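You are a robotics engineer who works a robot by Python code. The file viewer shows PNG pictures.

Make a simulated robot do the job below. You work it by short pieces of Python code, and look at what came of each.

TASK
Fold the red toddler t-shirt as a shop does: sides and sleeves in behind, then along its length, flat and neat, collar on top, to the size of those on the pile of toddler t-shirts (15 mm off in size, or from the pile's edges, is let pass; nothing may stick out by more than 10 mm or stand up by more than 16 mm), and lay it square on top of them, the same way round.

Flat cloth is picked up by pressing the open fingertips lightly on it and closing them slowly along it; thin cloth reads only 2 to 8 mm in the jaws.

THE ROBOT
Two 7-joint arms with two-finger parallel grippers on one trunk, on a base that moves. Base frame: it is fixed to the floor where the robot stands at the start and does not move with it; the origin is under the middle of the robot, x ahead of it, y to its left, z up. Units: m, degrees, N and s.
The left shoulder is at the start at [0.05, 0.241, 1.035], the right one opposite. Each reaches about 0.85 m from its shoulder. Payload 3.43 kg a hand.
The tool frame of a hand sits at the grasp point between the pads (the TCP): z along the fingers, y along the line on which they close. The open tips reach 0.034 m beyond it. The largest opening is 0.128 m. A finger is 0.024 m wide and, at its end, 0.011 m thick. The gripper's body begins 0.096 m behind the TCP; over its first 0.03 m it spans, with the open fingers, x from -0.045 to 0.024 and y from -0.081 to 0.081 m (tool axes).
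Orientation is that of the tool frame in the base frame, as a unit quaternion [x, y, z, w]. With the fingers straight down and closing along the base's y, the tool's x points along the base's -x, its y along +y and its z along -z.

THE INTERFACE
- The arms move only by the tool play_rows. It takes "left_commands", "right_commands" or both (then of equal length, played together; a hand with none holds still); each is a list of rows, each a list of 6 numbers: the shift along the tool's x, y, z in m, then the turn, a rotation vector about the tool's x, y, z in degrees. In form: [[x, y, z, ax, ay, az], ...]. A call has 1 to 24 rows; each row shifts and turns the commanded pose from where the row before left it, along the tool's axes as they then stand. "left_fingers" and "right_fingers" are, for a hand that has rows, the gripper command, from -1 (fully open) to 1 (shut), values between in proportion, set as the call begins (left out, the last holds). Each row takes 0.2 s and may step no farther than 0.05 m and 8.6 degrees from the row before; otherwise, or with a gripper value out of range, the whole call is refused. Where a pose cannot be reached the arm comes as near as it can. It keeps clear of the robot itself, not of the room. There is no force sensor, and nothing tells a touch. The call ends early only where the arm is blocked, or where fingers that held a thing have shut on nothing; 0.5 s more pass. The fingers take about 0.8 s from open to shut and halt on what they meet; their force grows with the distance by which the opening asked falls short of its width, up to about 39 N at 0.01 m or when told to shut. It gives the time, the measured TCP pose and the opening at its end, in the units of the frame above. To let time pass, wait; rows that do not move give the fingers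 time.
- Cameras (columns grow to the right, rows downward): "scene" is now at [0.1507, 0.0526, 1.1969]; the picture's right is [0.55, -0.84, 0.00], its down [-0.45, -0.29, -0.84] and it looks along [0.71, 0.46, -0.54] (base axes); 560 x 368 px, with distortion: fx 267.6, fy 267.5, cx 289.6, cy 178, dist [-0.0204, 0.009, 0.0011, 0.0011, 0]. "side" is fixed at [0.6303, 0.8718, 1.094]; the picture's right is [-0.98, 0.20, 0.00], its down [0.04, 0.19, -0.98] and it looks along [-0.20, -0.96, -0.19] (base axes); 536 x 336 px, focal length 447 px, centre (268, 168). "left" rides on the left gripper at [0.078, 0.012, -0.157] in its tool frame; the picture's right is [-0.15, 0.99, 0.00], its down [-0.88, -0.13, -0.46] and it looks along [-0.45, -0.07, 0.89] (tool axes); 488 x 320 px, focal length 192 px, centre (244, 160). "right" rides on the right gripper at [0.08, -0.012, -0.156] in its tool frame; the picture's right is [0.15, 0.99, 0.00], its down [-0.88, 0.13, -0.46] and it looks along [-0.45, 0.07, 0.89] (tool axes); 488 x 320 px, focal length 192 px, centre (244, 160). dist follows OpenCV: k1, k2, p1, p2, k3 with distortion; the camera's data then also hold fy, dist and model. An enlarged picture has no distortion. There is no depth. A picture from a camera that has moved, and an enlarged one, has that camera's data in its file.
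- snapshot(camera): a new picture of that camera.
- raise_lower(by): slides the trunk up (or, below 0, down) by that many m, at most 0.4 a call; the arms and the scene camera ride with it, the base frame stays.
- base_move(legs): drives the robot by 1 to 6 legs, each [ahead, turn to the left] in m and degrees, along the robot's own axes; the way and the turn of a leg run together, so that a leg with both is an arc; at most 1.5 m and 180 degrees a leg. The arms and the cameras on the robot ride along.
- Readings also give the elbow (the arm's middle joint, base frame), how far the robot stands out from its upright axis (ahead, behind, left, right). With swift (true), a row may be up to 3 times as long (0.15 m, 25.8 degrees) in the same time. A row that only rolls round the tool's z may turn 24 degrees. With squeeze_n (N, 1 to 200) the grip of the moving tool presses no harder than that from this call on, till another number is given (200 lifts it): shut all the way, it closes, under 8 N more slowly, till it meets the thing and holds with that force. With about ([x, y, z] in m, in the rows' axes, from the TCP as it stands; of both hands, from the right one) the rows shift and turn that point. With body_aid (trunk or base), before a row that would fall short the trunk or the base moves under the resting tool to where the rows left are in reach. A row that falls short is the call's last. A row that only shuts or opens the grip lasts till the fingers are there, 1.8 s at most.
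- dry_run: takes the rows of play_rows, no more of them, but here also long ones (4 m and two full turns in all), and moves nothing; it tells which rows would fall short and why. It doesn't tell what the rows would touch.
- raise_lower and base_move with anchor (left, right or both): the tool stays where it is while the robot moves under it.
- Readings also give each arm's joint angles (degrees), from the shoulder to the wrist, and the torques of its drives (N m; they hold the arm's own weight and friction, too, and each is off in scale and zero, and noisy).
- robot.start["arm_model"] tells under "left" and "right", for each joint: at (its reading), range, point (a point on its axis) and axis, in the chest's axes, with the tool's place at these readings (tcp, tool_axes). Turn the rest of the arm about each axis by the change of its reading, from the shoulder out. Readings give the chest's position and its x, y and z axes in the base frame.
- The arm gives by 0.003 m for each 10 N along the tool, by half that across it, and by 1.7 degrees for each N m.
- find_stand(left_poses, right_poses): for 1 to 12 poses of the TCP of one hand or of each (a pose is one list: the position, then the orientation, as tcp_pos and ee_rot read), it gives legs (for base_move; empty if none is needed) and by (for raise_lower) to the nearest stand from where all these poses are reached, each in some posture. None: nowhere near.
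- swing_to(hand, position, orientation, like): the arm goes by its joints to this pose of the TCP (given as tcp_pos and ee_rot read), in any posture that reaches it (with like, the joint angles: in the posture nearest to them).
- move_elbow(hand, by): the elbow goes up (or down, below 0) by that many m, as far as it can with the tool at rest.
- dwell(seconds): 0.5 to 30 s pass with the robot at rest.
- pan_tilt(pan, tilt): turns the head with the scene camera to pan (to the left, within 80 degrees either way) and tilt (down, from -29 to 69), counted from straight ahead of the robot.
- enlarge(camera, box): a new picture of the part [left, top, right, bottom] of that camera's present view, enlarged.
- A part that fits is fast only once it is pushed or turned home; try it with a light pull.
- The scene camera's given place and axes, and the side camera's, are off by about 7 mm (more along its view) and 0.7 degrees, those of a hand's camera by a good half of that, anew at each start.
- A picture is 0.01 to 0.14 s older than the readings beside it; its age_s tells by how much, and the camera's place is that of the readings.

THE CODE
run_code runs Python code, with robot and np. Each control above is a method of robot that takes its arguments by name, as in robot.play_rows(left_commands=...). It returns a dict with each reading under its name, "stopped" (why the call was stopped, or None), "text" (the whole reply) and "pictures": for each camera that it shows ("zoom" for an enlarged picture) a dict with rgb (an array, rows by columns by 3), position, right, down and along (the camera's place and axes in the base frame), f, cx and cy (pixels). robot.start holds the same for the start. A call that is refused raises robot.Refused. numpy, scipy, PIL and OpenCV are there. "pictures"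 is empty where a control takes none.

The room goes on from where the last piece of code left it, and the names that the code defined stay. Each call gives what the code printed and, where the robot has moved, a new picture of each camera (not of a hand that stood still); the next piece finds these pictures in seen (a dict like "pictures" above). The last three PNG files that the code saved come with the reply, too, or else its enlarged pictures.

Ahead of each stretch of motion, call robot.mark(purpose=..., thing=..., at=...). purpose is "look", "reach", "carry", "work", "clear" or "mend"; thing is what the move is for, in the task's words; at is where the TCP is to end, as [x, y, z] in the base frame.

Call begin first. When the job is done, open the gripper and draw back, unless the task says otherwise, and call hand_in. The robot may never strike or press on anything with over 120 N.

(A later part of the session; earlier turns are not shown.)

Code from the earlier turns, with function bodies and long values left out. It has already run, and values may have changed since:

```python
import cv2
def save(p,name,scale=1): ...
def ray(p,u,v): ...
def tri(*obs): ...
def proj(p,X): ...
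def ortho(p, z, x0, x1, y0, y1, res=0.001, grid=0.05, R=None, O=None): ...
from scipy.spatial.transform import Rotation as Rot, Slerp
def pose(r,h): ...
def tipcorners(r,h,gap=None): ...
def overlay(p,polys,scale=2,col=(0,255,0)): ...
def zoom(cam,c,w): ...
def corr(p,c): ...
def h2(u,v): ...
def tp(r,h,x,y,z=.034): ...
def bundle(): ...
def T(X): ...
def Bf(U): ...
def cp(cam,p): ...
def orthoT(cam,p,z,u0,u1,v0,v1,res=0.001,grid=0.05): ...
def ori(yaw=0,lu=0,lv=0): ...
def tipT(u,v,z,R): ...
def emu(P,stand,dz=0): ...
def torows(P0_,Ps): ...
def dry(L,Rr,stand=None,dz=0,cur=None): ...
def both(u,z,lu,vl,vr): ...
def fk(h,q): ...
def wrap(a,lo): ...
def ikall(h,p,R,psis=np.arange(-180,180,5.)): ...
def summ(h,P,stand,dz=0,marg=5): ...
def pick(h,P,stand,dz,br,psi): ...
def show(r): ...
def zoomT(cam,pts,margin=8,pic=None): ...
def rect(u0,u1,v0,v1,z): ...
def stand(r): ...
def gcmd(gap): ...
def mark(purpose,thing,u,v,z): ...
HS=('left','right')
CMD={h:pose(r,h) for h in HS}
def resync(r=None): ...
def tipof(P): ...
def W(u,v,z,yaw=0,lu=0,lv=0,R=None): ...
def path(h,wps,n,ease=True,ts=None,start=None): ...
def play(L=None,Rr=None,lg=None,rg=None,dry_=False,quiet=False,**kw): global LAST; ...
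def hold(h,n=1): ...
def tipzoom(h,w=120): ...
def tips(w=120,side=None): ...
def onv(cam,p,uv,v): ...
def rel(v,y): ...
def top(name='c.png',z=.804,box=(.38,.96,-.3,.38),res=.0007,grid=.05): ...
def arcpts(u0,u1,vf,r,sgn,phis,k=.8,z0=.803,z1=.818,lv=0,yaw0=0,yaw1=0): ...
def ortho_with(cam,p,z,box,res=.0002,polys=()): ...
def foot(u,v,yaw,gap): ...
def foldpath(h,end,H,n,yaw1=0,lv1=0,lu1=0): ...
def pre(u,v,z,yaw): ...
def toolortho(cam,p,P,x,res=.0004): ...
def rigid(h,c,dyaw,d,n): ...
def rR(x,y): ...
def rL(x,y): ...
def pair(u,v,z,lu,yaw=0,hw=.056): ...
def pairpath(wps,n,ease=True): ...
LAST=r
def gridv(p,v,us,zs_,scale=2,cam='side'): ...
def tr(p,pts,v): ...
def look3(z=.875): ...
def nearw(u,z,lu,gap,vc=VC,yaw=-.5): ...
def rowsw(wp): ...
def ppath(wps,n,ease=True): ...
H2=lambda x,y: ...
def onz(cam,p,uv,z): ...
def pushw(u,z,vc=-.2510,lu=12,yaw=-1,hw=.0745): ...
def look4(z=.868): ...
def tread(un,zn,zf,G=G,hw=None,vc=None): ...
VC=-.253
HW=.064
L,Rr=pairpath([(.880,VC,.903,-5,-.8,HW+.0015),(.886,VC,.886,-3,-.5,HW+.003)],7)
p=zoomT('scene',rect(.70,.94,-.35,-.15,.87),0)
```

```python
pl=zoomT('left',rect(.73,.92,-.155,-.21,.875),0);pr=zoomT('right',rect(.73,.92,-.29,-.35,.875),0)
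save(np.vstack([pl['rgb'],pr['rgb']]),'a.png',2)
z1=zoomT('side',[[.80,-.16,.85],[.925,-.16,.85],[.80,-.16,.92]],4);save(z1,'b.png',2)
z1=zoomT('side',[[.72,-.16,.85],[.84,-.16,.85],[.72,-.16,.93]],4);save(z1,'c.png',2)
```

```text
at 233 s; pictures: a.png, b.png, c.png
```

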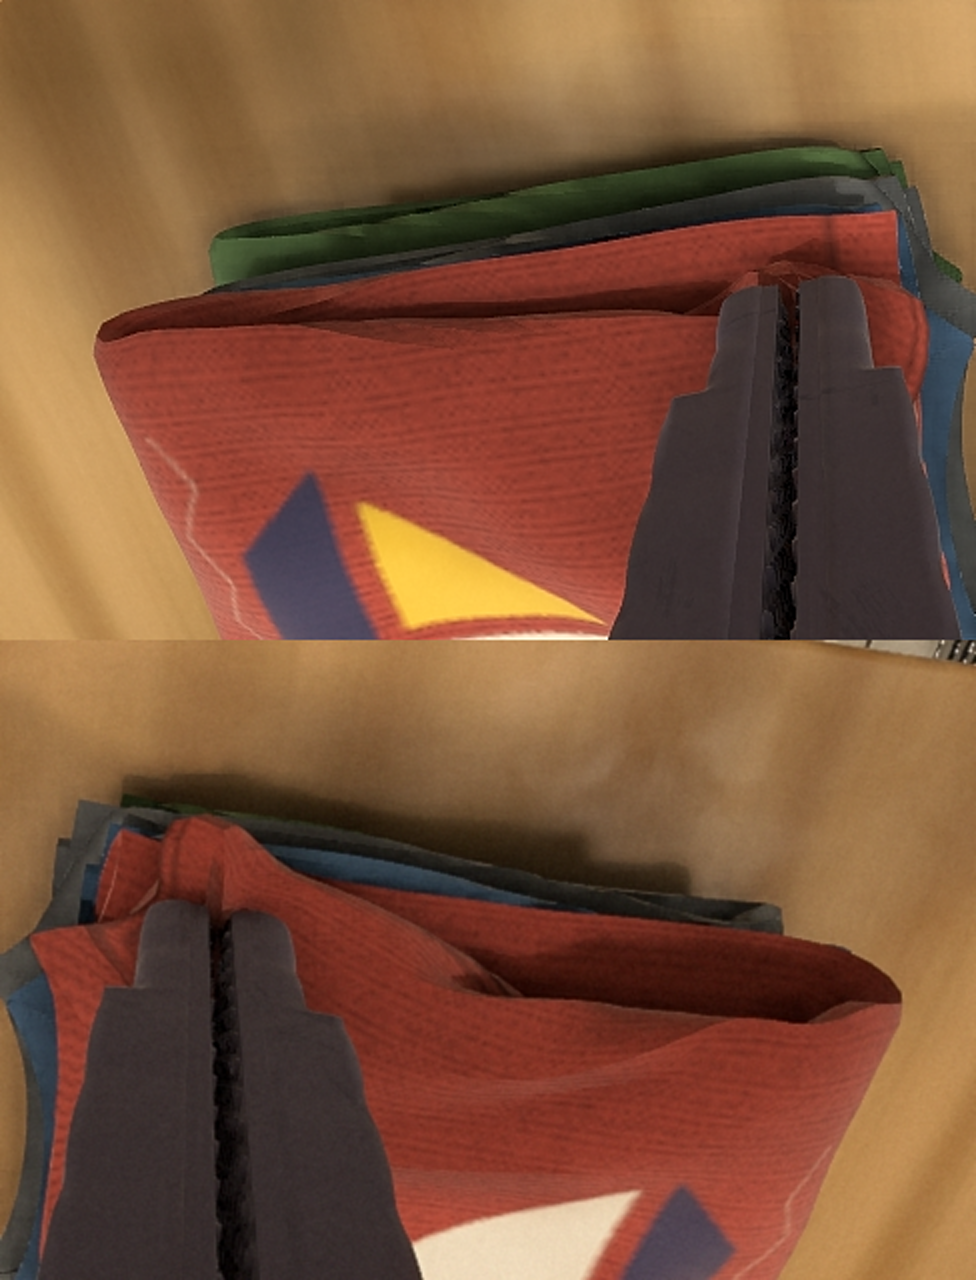

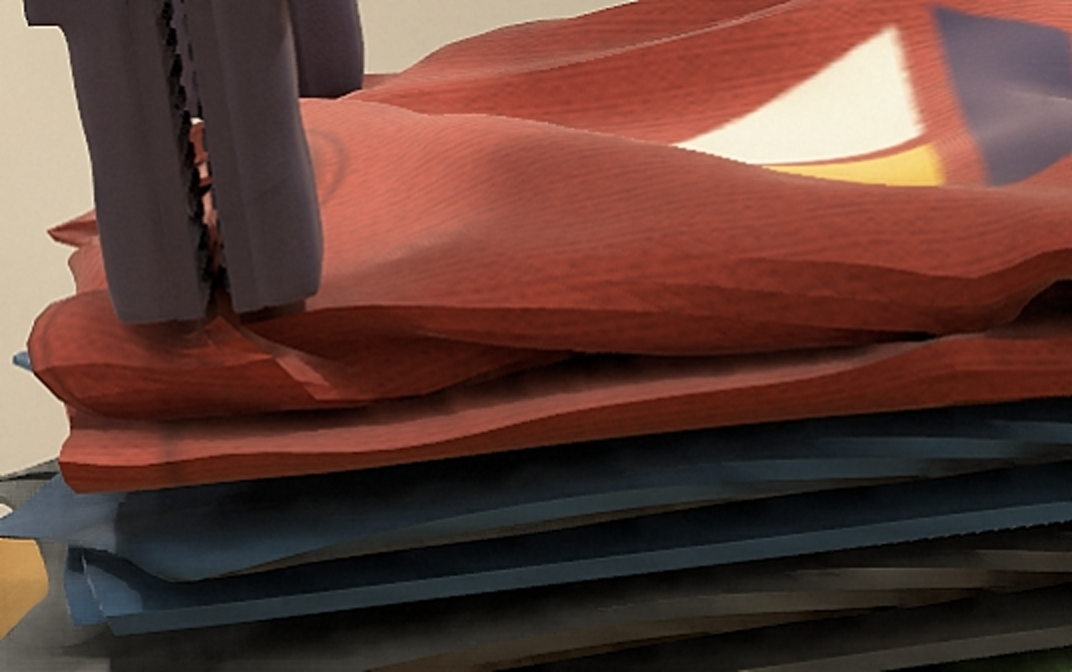

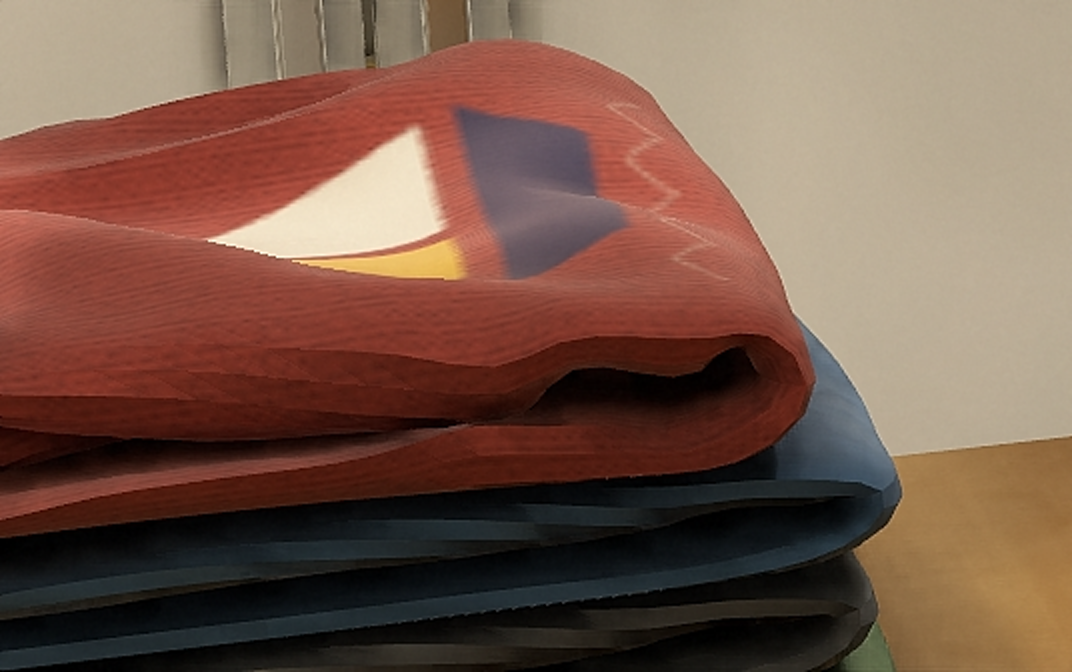

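```python
mark('clear','let go of the red t-shirt shoulders',.885,-.250,.874)
L,Rr=pairpath([(.8855,-.2495,.883,-2,0,.0705),(.885,-.2495,.8735,0,0,.0705)],5)
play(L,Rr,quiet=True)
play(hold('left',4),hold('right',4),lg=.028,rg=.028)
zs=look4(.87)
p=zoomT('scene',rect(.70,.94,-.35,-.15,.87),0);save(p,'c.png',2)
```

```text
stopped None t 240.4
left tip [ 0.8849 -0.1789  0.8744] dir [ 0.  0. -1.] gap 0.0282 q [93.8, 4.0, -98.2, 53.7, 97.8, -85.9, -32.7]
right tip [ 0.8835 -0.3203  0.8742] dir [ 0.     0.003 -1.   ] gap 0.0285 q [96.2, 13.9, -103.1, 57.1, 101.5, -83.4, -56.4]
chest [ 0.3155 -0.127   1.1455] heading -8.1
left err mm [-0.1  0.1  0.9] tq [14.74, -0.23, 5.71, -1.16, 0.08, -0.16, -0.11]
right err mm [-1.5 -0.3  0.7] tq [16.24, 0.75, 4.08, -2.6, 0.24, -0.01, -0.05]
at 240 s; pictures: scene, right, left, side, b.png, a.png, c.png
```

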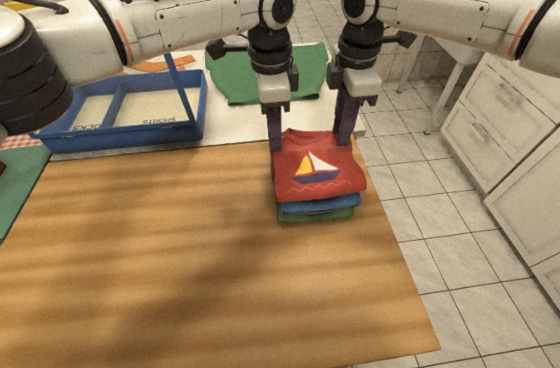

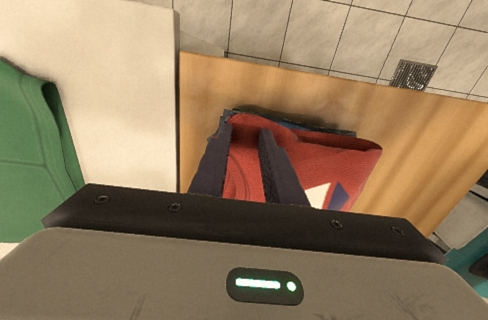

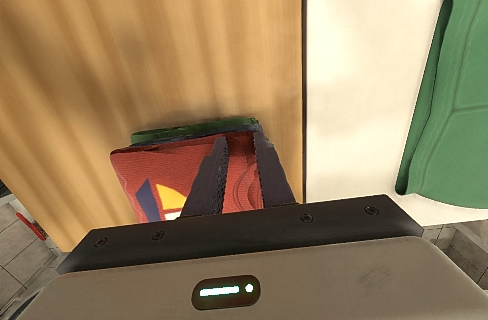

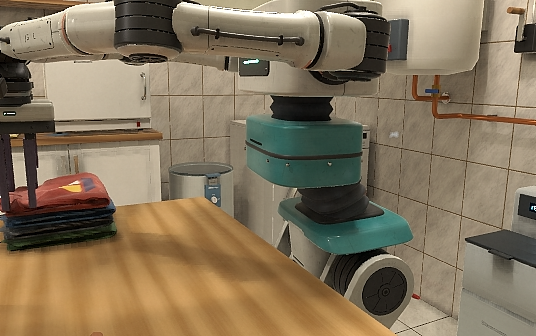

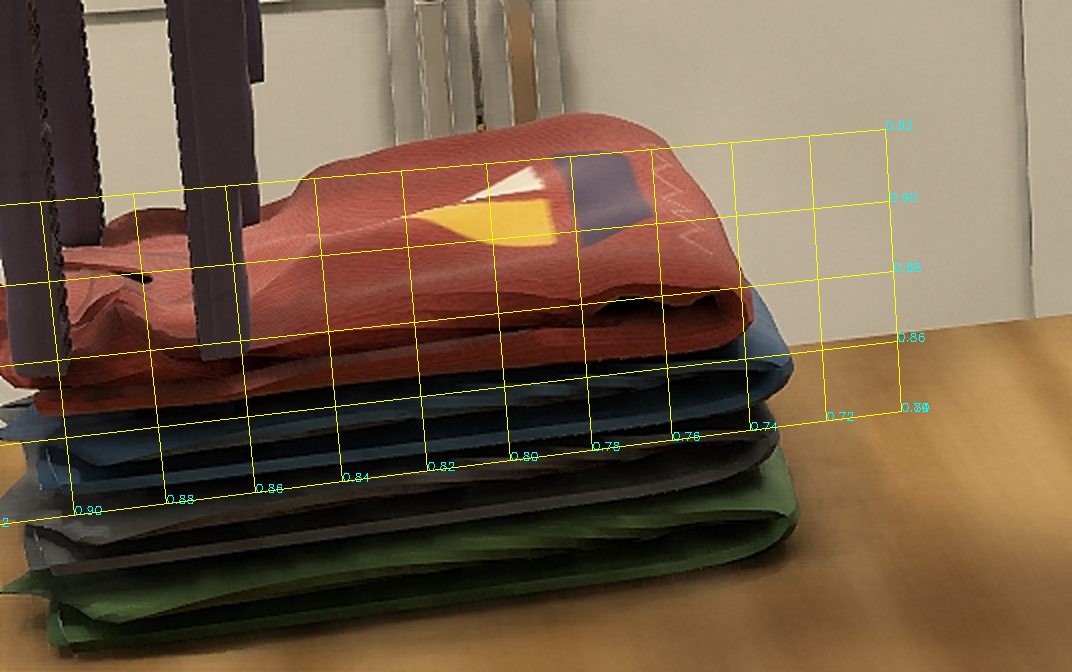

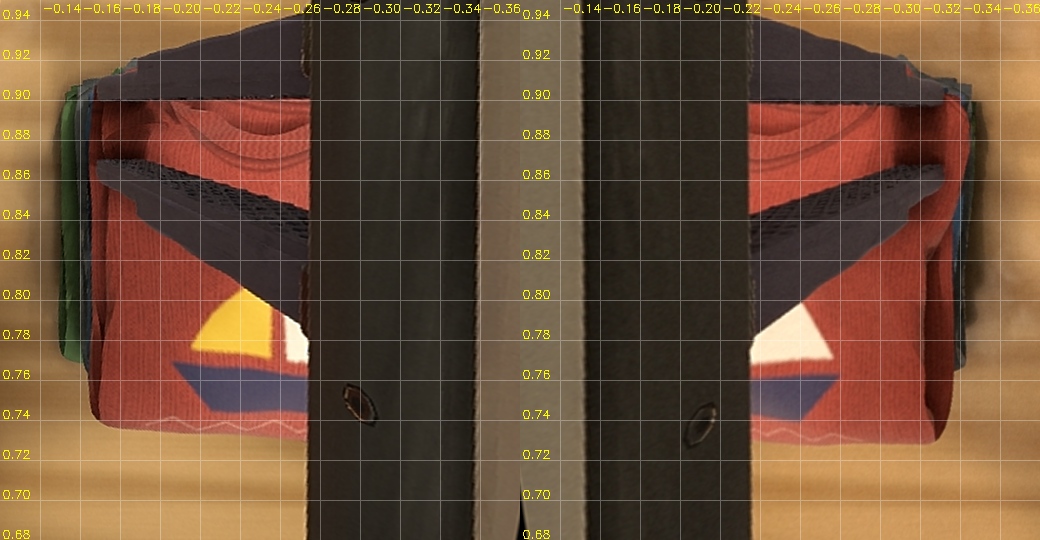

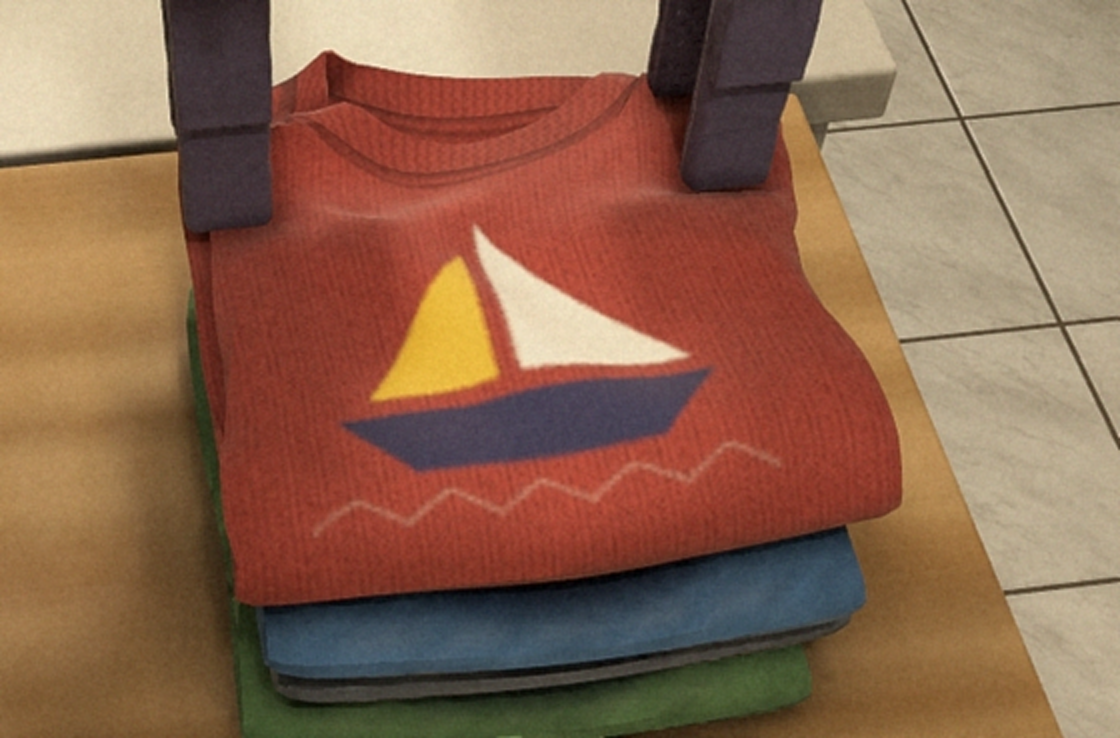

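```python
mark('reach','fold of the red t-shirt, to press it flat',.765,-.262,.93)
L,Rr=pairpath([(.885,-.2495,.895,1,0,.0705),(.865,-.251,.925,3,0,.069),(.80,-.255,.940,4,0,.064),(.765,-.257,.935,4,0,.060)],10)
play(L,Rr)
zs=look4(.88)
p=zoomT('scene',rect(.70,.94,-.35,-.15,.87),0);save(p,'c.png',2)
```

```text
stopped None t 242.9
left tip [ 0.765  -0.1966  0.9354] dir [ 0.068 -0.001 -0.998] gap 0.0282 q [103.4, 10.9, -95.6, 88.9, 99.3, -86.9, -4.6]
right tip [ 0.7635 -0.3177  0.9352] dir [ 0.071 -0.001 -0.997] gap 0.0285 q [107.9, 32.8, -102.1, 100.5, 100.9, -83.0, -32.3]
chest [ 0.3156 -0.127   1.1448] heading -8.1
left err mm [-0.   0.4  0.4] tq [12.09, 0.56, 7.34, -1.9, 0.1, -0.25, -0.16]
right err mm [-1.5 -0.7  0.2] tq [12.5, 0.54, 5.32, -3.1, 0.23, -0.07, -0.04]
at 243 s; pictures: scene, right, left, side, b.png, a.png, c.png
```

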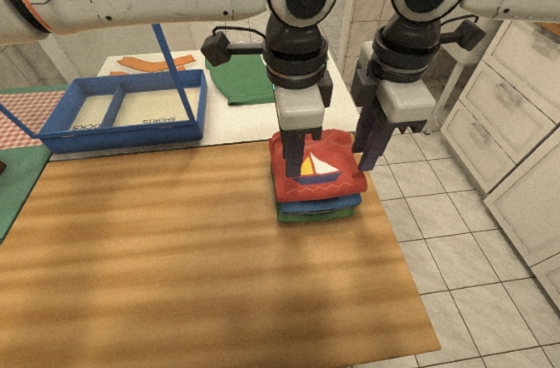

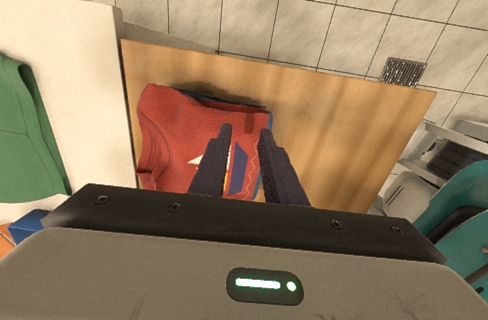

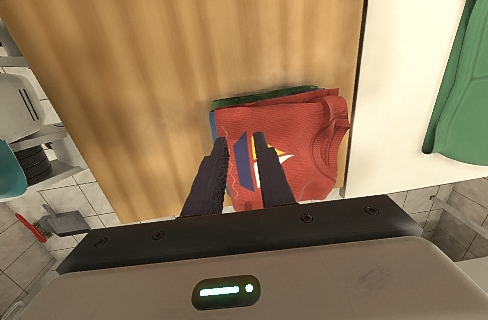

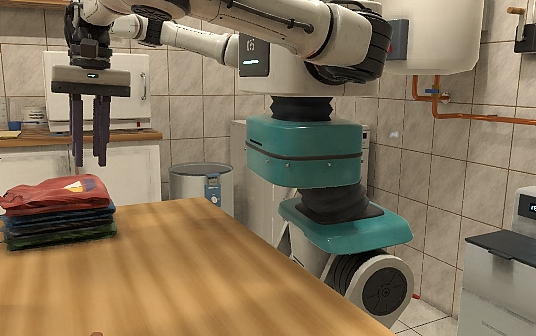

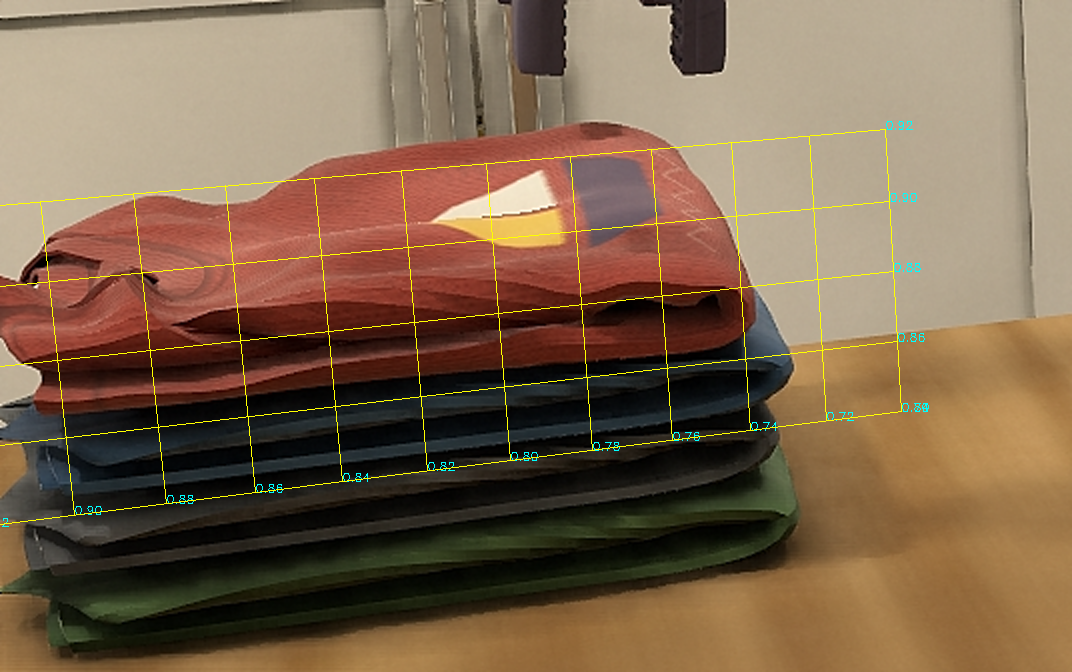

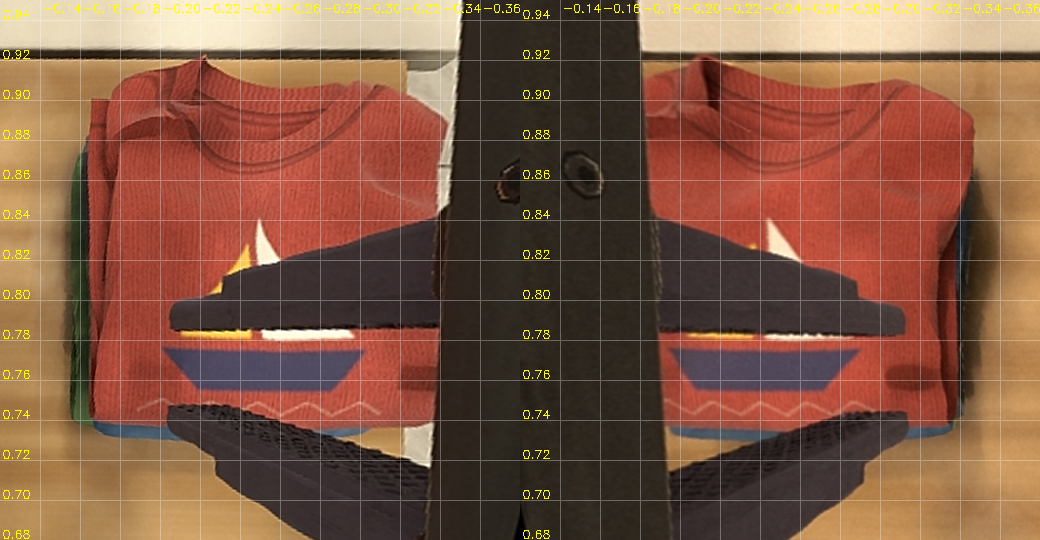

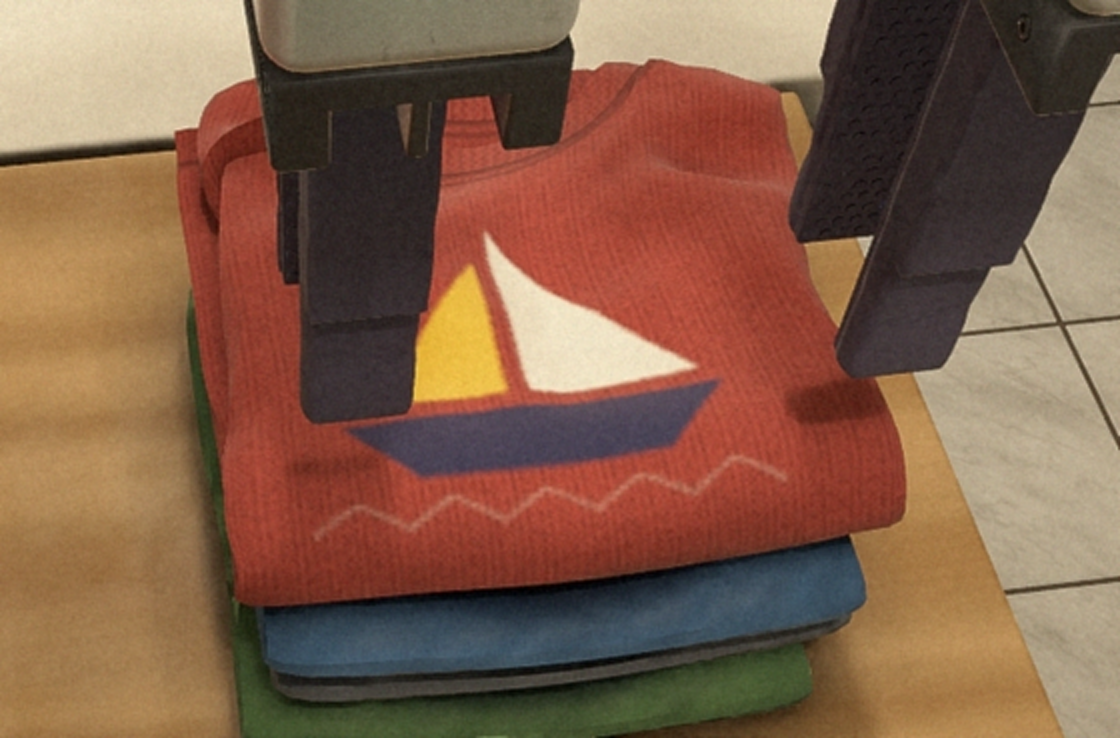

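```python
from scipy.ndimage import gaussian_filter, uniform_filter
def grab(cams=('left','right','scene','side'),bx=(.72,.93,-.355,-.155)):
    out={}
    for c in cams:
        ps=[]
        um=(bx[0]+bx[1])/2;vm=(bx[2]+bx[3])/2
        tiles=[(bx[0],um+.01,bx[2],vm+.01),(bx[0],um+.01,vm-.01,bx[3]),(um-.01,bx[1],bx[2],vm+.01),(um-.01,bx[1],vm-.01,bx[3])] if c in HS else [bx]
        for t in tiles:
            try: ps.append(cp(c,zoomT(c,rect(*t,.87)+rect(*t,.905),0)))
            except Exception as e: print(c,e)
        out[c]=ps
    return out
def sample(ps,U):
    X=Bf(U.reshape(-1,3));im=np.full((len(X),3),np.nan,np.float32)
    for p in ps:
        uv=proj(p,X).astype(np.float32);H,W_=p['rgb'].shape[:2]
        ok=(uv[:,0]>1)&(uv[:,0]<W_-2)&(uv[:,1]>1)&(uv[:,1]<H-2)&np.isnan(im[:,0])
        s=cv2.remap(p['rgb'].astype(np.float32),uv[:,0].reshape(U.shape[:2]),uv[:,1].reshape(U.shape[:2]),cv2.INTER_LINEAR).reshape(-1,3)
        im[ok]=s[ok]
    return im.reshape(U.shape)
def sweep(G_,bx=(.72,.93,-.355,-.155),res=.0005,zs_=np.arange(.862,.9151,.001),pairs=(('left','right'),('left','scene'),('right','scene')),win=9):
    us=np.arange(bx[1],bx[0],-res);vs=np.arange(bx[3],bx[2],-res);UU,VV=np.meshgrid(us,vs,indexing='ij')
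    C=[]
    for z in zs_:
        U=np.dstack([UU,VV,np.full_like(UU,z)]);F={}
        for c in {c for p in pairs for c in p}:
            im=sample(G_[c],U);m=np.isfinite(im[...,0]);im=np.nan_to_num(im)
            m&=(im[...,0]>70)|(im[...,2]>im[...,0]*1.25)
            g=np.log(im[...,0]+10);w=m.astype(float)
            hp=(gaussian_filter(g*w,1.0)/(gaussian_filter(w,1.0)+1e-6)-gaussian_filter(g*w,7)/(gaussian_filter(w,7)+1e-6))*w
            F[c]=(np.clip(hp,-.06,.06),w)
        num=0;den=0
        for a,b in pairs:
            (x,wx),(y,wy)=F[a],F[b];w=wx*wy
            n=gaussian_filter(x*y*w,win)/np.sqrt(gaussian_filter(x*x*w,win)*gaussian_filter(y*y*w,win)+1e-12)
            ww=gaussian_filter(w,win);num=num+n*ww;den=den+ww
        C.append(num/(den+.3))
    C=np.array(C);C=gaussian_filter(C,(.8,2,2))
    return us,vs,zs_[C.argmax(0)],C.max(0)
import time
t0=time.time();GG=grab();print(time.time()-t0)
us,vs,Z,Q=sweep(GG);print(time.time()-t0)
def showZ(us,vs,Z,Q,name='a.png',thr=.18):
    im=cv2.applyColorMap(np.clip((Z-.862)/.05*255,0,255).astype(np.uint8),cv2.COLORMAP_JET)[...,::-1].copy();im[Q<thr]//=4
    im=cv2.resize(im,None,fx=2,fy=2,interpolation=cv2.INTER_NEAREST)
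    for i in range(20,len(us),30):
        for j in range(15,len(vs),30):
            if Q[i,j]>thr: cv2.putText(im,'%d'%round((Z[i,j]-.863)*1000),(2*j-10,2*i+5),0,.5,(0,0,0),2)
    for i in range(20,len(us),40): cv2.putText(im,'%.2f'%us[i],(0,2*i+5),0,.4,(255,255,255),1)
    for j in range(10,len(vs),40): cv2.putText(im,'%.2f'%vs[j],(2*j-15,12),0,.4,(255,255,255),1)
    save(im,name)
showZ(us,vs,Z,Q)
save(np.hstack([zoomT('left',rect(.85,.93,-.155,-.24,.885),0)['rgb'],zoomT('right',rect(.73,.85,-.29,-.35,.885),0)['rgb']]),'b.png')
z1=zoomT('side',[[.83,-.16,.85],[.925,-.16,.85],[.83,-.16,.92]],4);save(z1,'c.png',2)
```

```text
6.600399971008301
19.94489574432373
at 243 s; pictures: a.png, b.png, c.png
```

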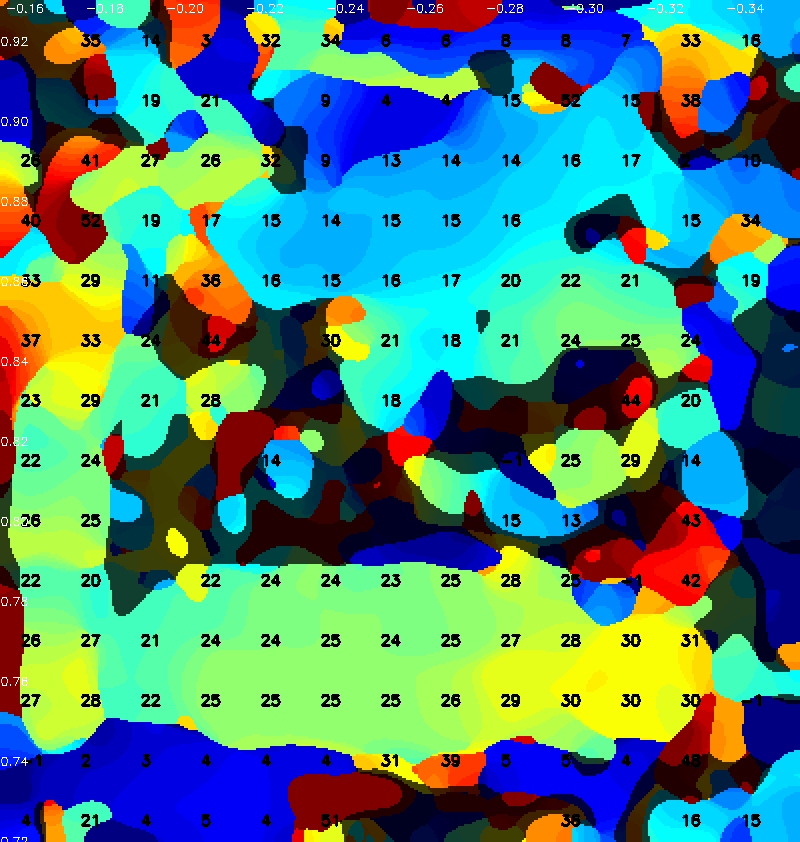

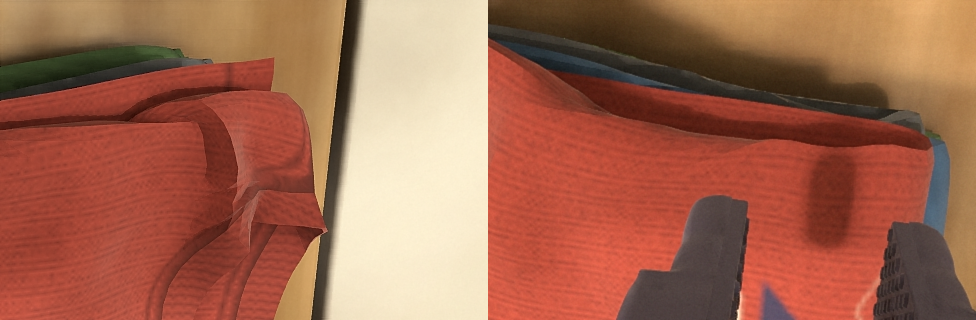

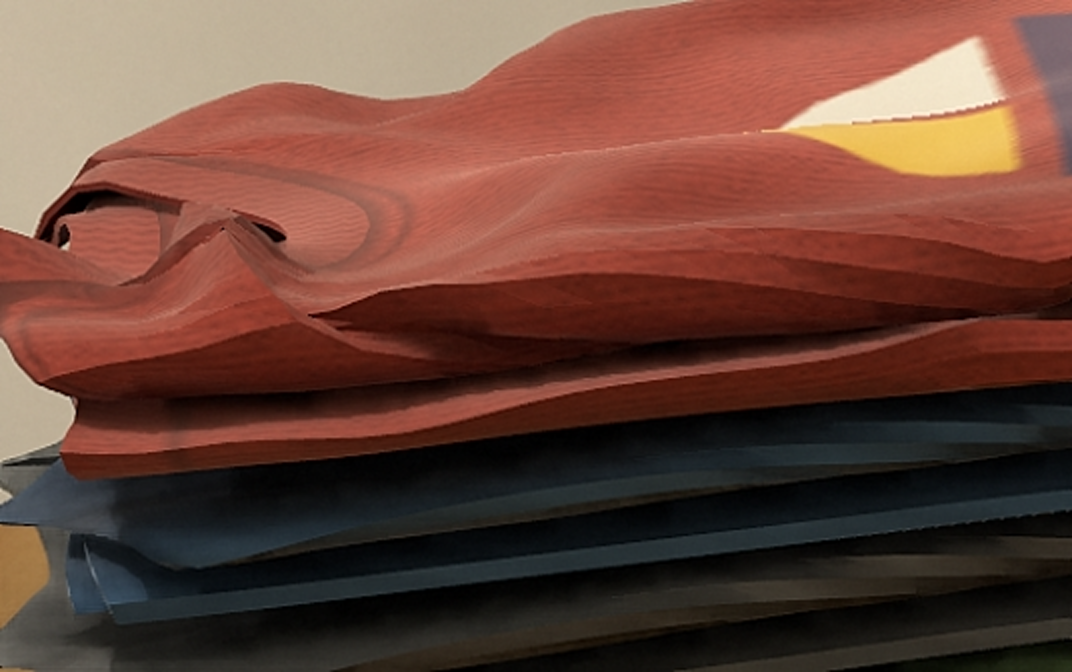

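```python
def LW(u,v,z,lu=0,yaw=0): return (np.array([u,v,z]),Rot.from_euler('z',yaw,degrees=True)*ori(-90,lu))
def RW(u,v,z,lu=0,yaw=0): return (np.array([u,v,z]),Rot.from_euler('z',yaw,degrees=True)*ori(90,lu))
mark('mend','square the collar half of the red t-shirt',.887,-.19,.877)
L=path('left',[LW(.85,-.192,.927,2),LW(.884,-.190,.910,0),LW(.8875,-.190,.892,0)],8)
Rr=path('right',[RW(.845,-.322,.927,2),RW(.876,-.325,.910,0),RW(.879,-.325,.892,0)],8)
play(L,Rr,lg=.022,rg=.022)
zs=look4(.88)
```

```text
stopped None t 245.0
left tip [ 0.8866 -0.1898  0.8919] dir [ 0.004  0.005 -1.   ] gap 0.0213 q [95.3, 1.1, -97.6, 49.9, 98.6, -87.9, -33.7]
right tip [ 0.8772 -0.3255  0.8923] dir [-0.    -0.003 -1.   ] gap 0.0213 q [98.2, 15.6, -102.7, 59.8, 102.1, -85.2, -55.3]
chest [ 0.3155 -0.127   1.1449] heading -8.1
left err mm [-0.9  0.2 -0.1] tq [15.37, 0.84, 5.42, -1.32, -0.03, -0.05, -0.05]
right err mm [-1.8 -0.5  0.3] tq [16.0, 1.26, 4.24, -2.62, 0.12, 0.04, 0.03]
at 245 s; pictures: scene, right, left, side, b.png, a.png, c.png
```

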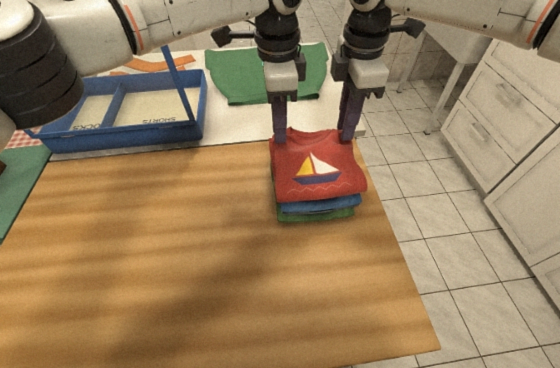

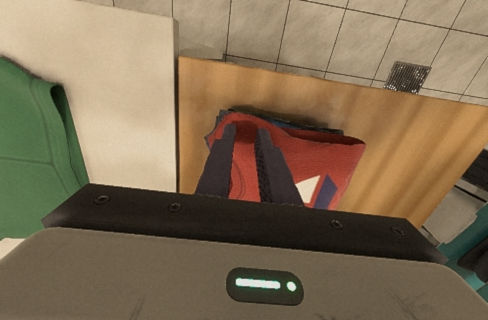

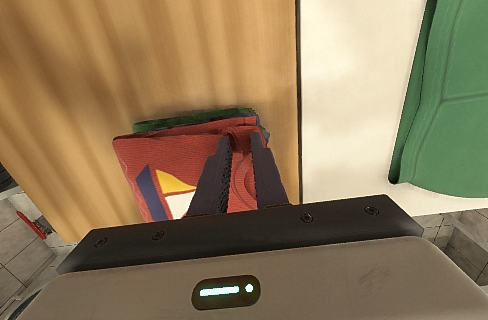

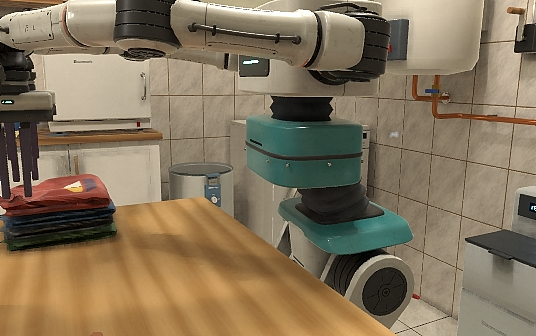

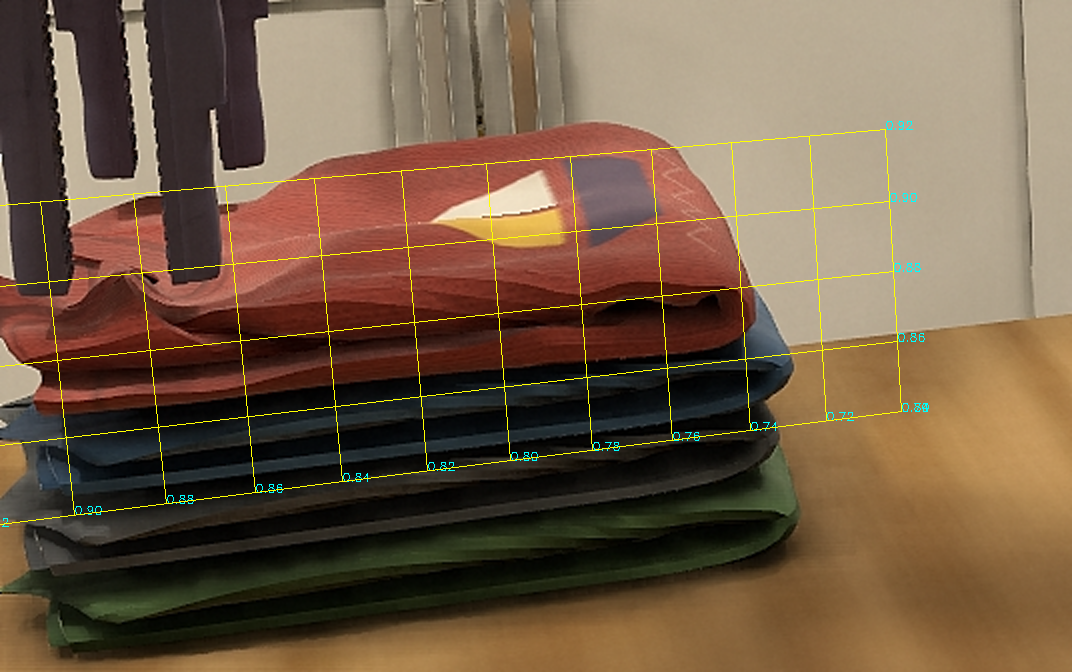

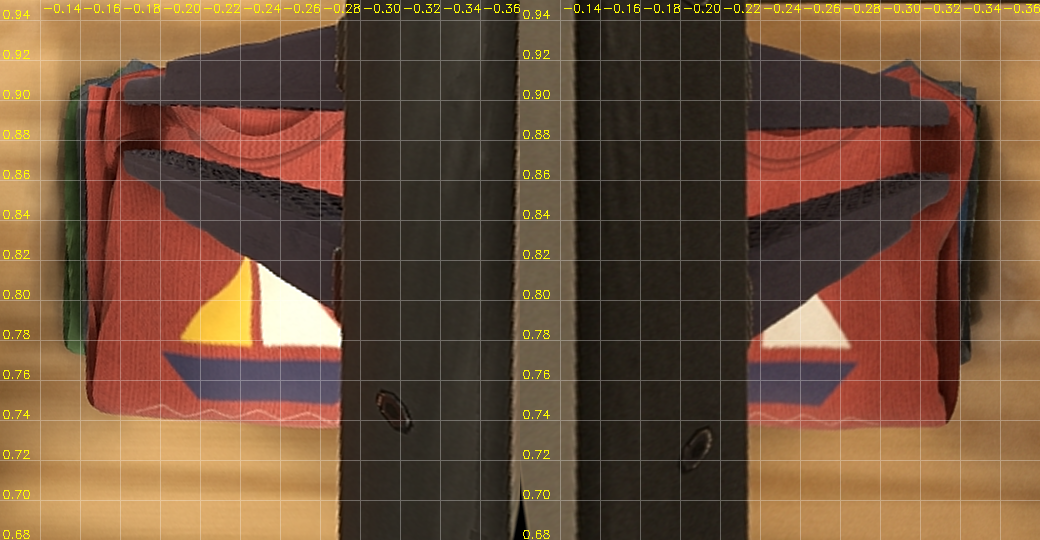

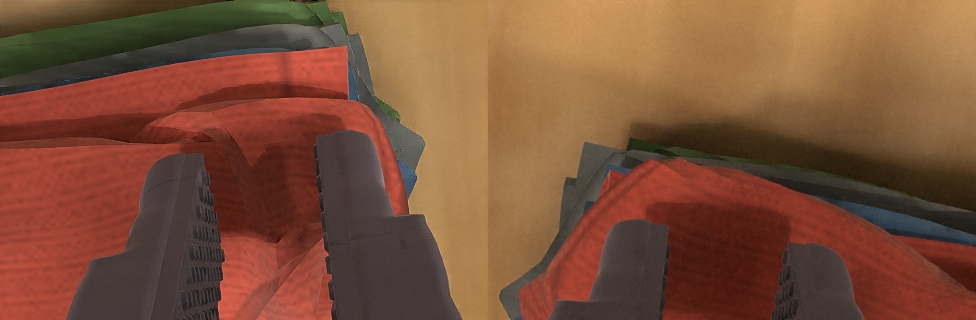

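```python
L=path('left',[LW(.8855,-.190,.8740,0)],4);Rr=path('right',[RW(.879,-.325,.8712,0)],4)
play(L,Rr,quiet=True)
play(hold('left',5),hold('right',5),lg=0.0,rg=0.0,squeeze_n=12,quiet=True)
print([LAST[k] for k in LAST if 'opening' in k or 'gap' in k], LAST['stopped'])
mark('work','square the collar half of the red t-shirt',.880,-.178,.885)
L=path('left',[LW(.885,-.189,.889,0,1),LW(.880,-.178,.890,0,4)],7);Rr=path('right',[RW(.880,-.3245,.888,0,1),RW(.890,-.316,.888,0,4)],7)
play(L,Rr)
zs=look4(.875)
p=zoomT('scene',rect(.70,.94,-.35,-.15,.87),0);save(p,'c.png',2)
```

```text
[0.0027, 0.0024] None
stopped None t 250.6
left tip [ 0.8795 -0.1775  0.8905] dir [-0.003  0.    -1.   ] gap 0.0027 q [95.0, 4.9, -96.7, 55.7, 97.8, -87.8, -27.5]
right tip [ 0.8882 -0.3166  0.8886] dir [-0.003  0.    -1.   ] gap 0.0024 q [96.6, 12.4, -101.2, 54.5, 101.0, -85.9, -61.0]
chest [ 0.3156 -0.127   1.1449] heading -8.1
left err mm [-0.5  0.5  0.5] tq [14.3, 0.58, 6.05, -1.14, -0.01, -0.26, -0.15]
right err mm [-1.8 -0.6  0.6] tq [17.0, 1.33, 3.77, -2.52, 0.1, 0.02, -0.01]
at 251 s; pictures: scene, right, left, side, b.png, a.png, c.png
```

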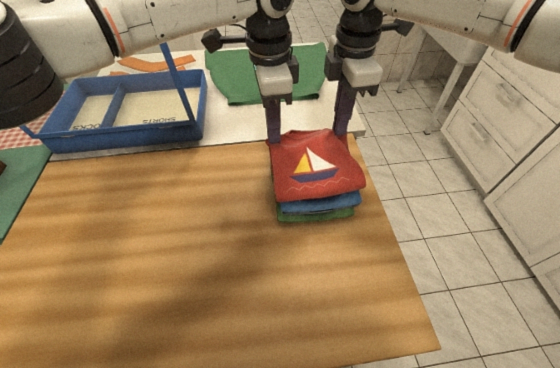

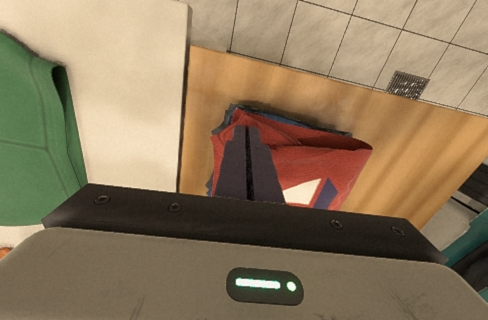

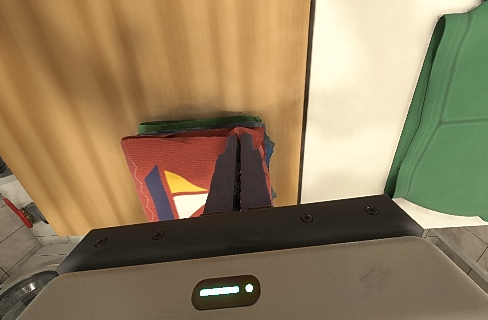

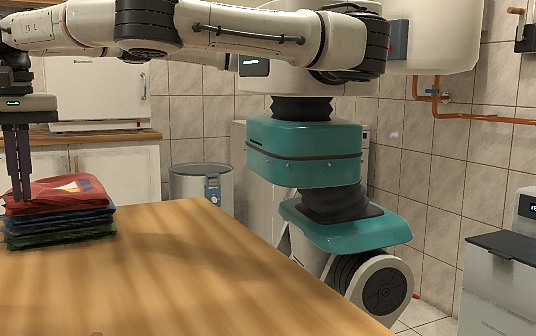

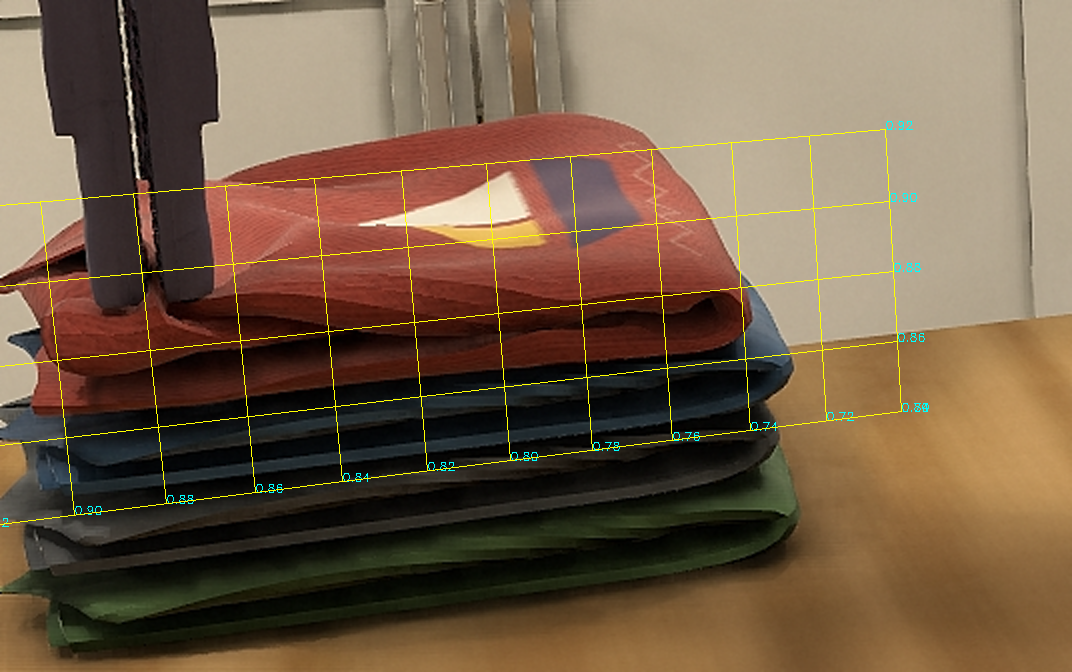

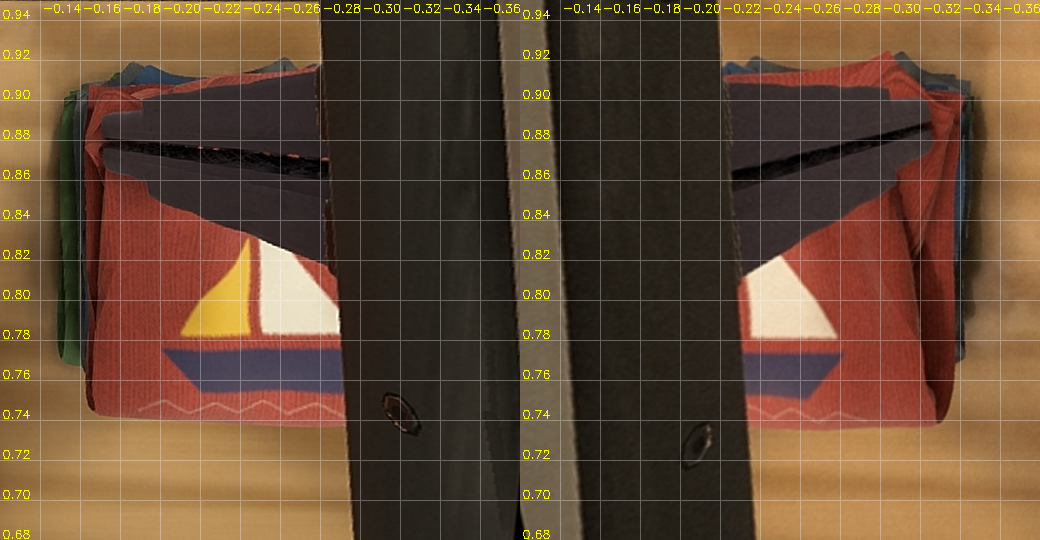

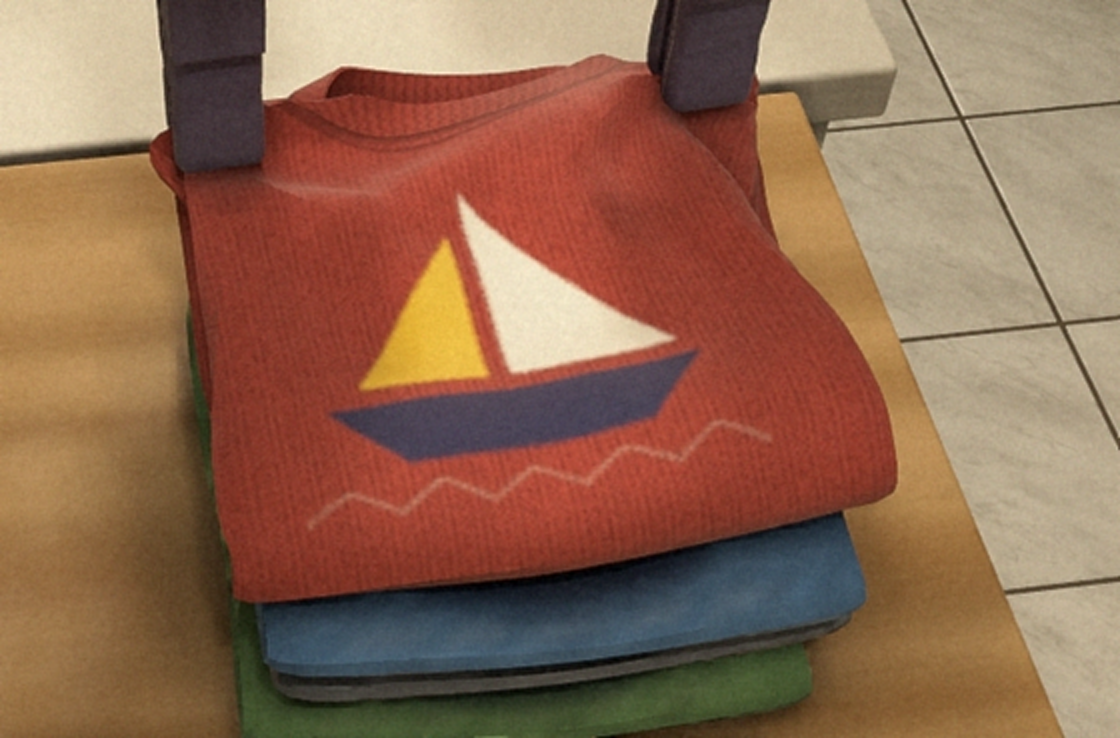

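```python
mark('clear','let go of the red t-shirt shoulders',.877,-.179,.872)
L=path('left',[LW(.877,-.179,.8715,0,3)],4);Rr=path('right',[RW(.889,-.3185,.8730,0,3)],4)
play(L,Rr,quiet=True)
play(hold('left',4),hold('right',4),lg=.036,rg=.024)
zs=look4(.875)
p=zoomT('scene',rect(.70,.94,-.35,-.15,.87),0);save(p,'c.png',2)
```

```text
stopped None t 257.7
left tip [ 0.8766 -0.1786  0.872 ] dir [-0.002 -0.001 -1.   ] gap 0.0357 q [94.3, 5.2, -99.0, 57.0, 98.4, -85.1, -27.7]
right tip [ 0.8874 -0.3192  0.8739] dir [-0.002 -0.001 -1.   ] gap 0.0243 q [96.2, 12.7, -103.5, 55.0, 102.1, -83.7, -60.1]
chest [ 0.3155 -0.127   1.1446] heading -8.1
left err mm [-0.4  0.4  0.5] tq [14.27, -0.11, 5.95, -1.32, 0.13, -0.15, -0.11]
right err mm [-1.6 -0.7  0.9] tq [16.39, 0.68, 4.04, -2.8, 0.22, -0.04, -0.03]
at 258 s; pictures: scene, right, left, side, b.png, a.png, c.png
```

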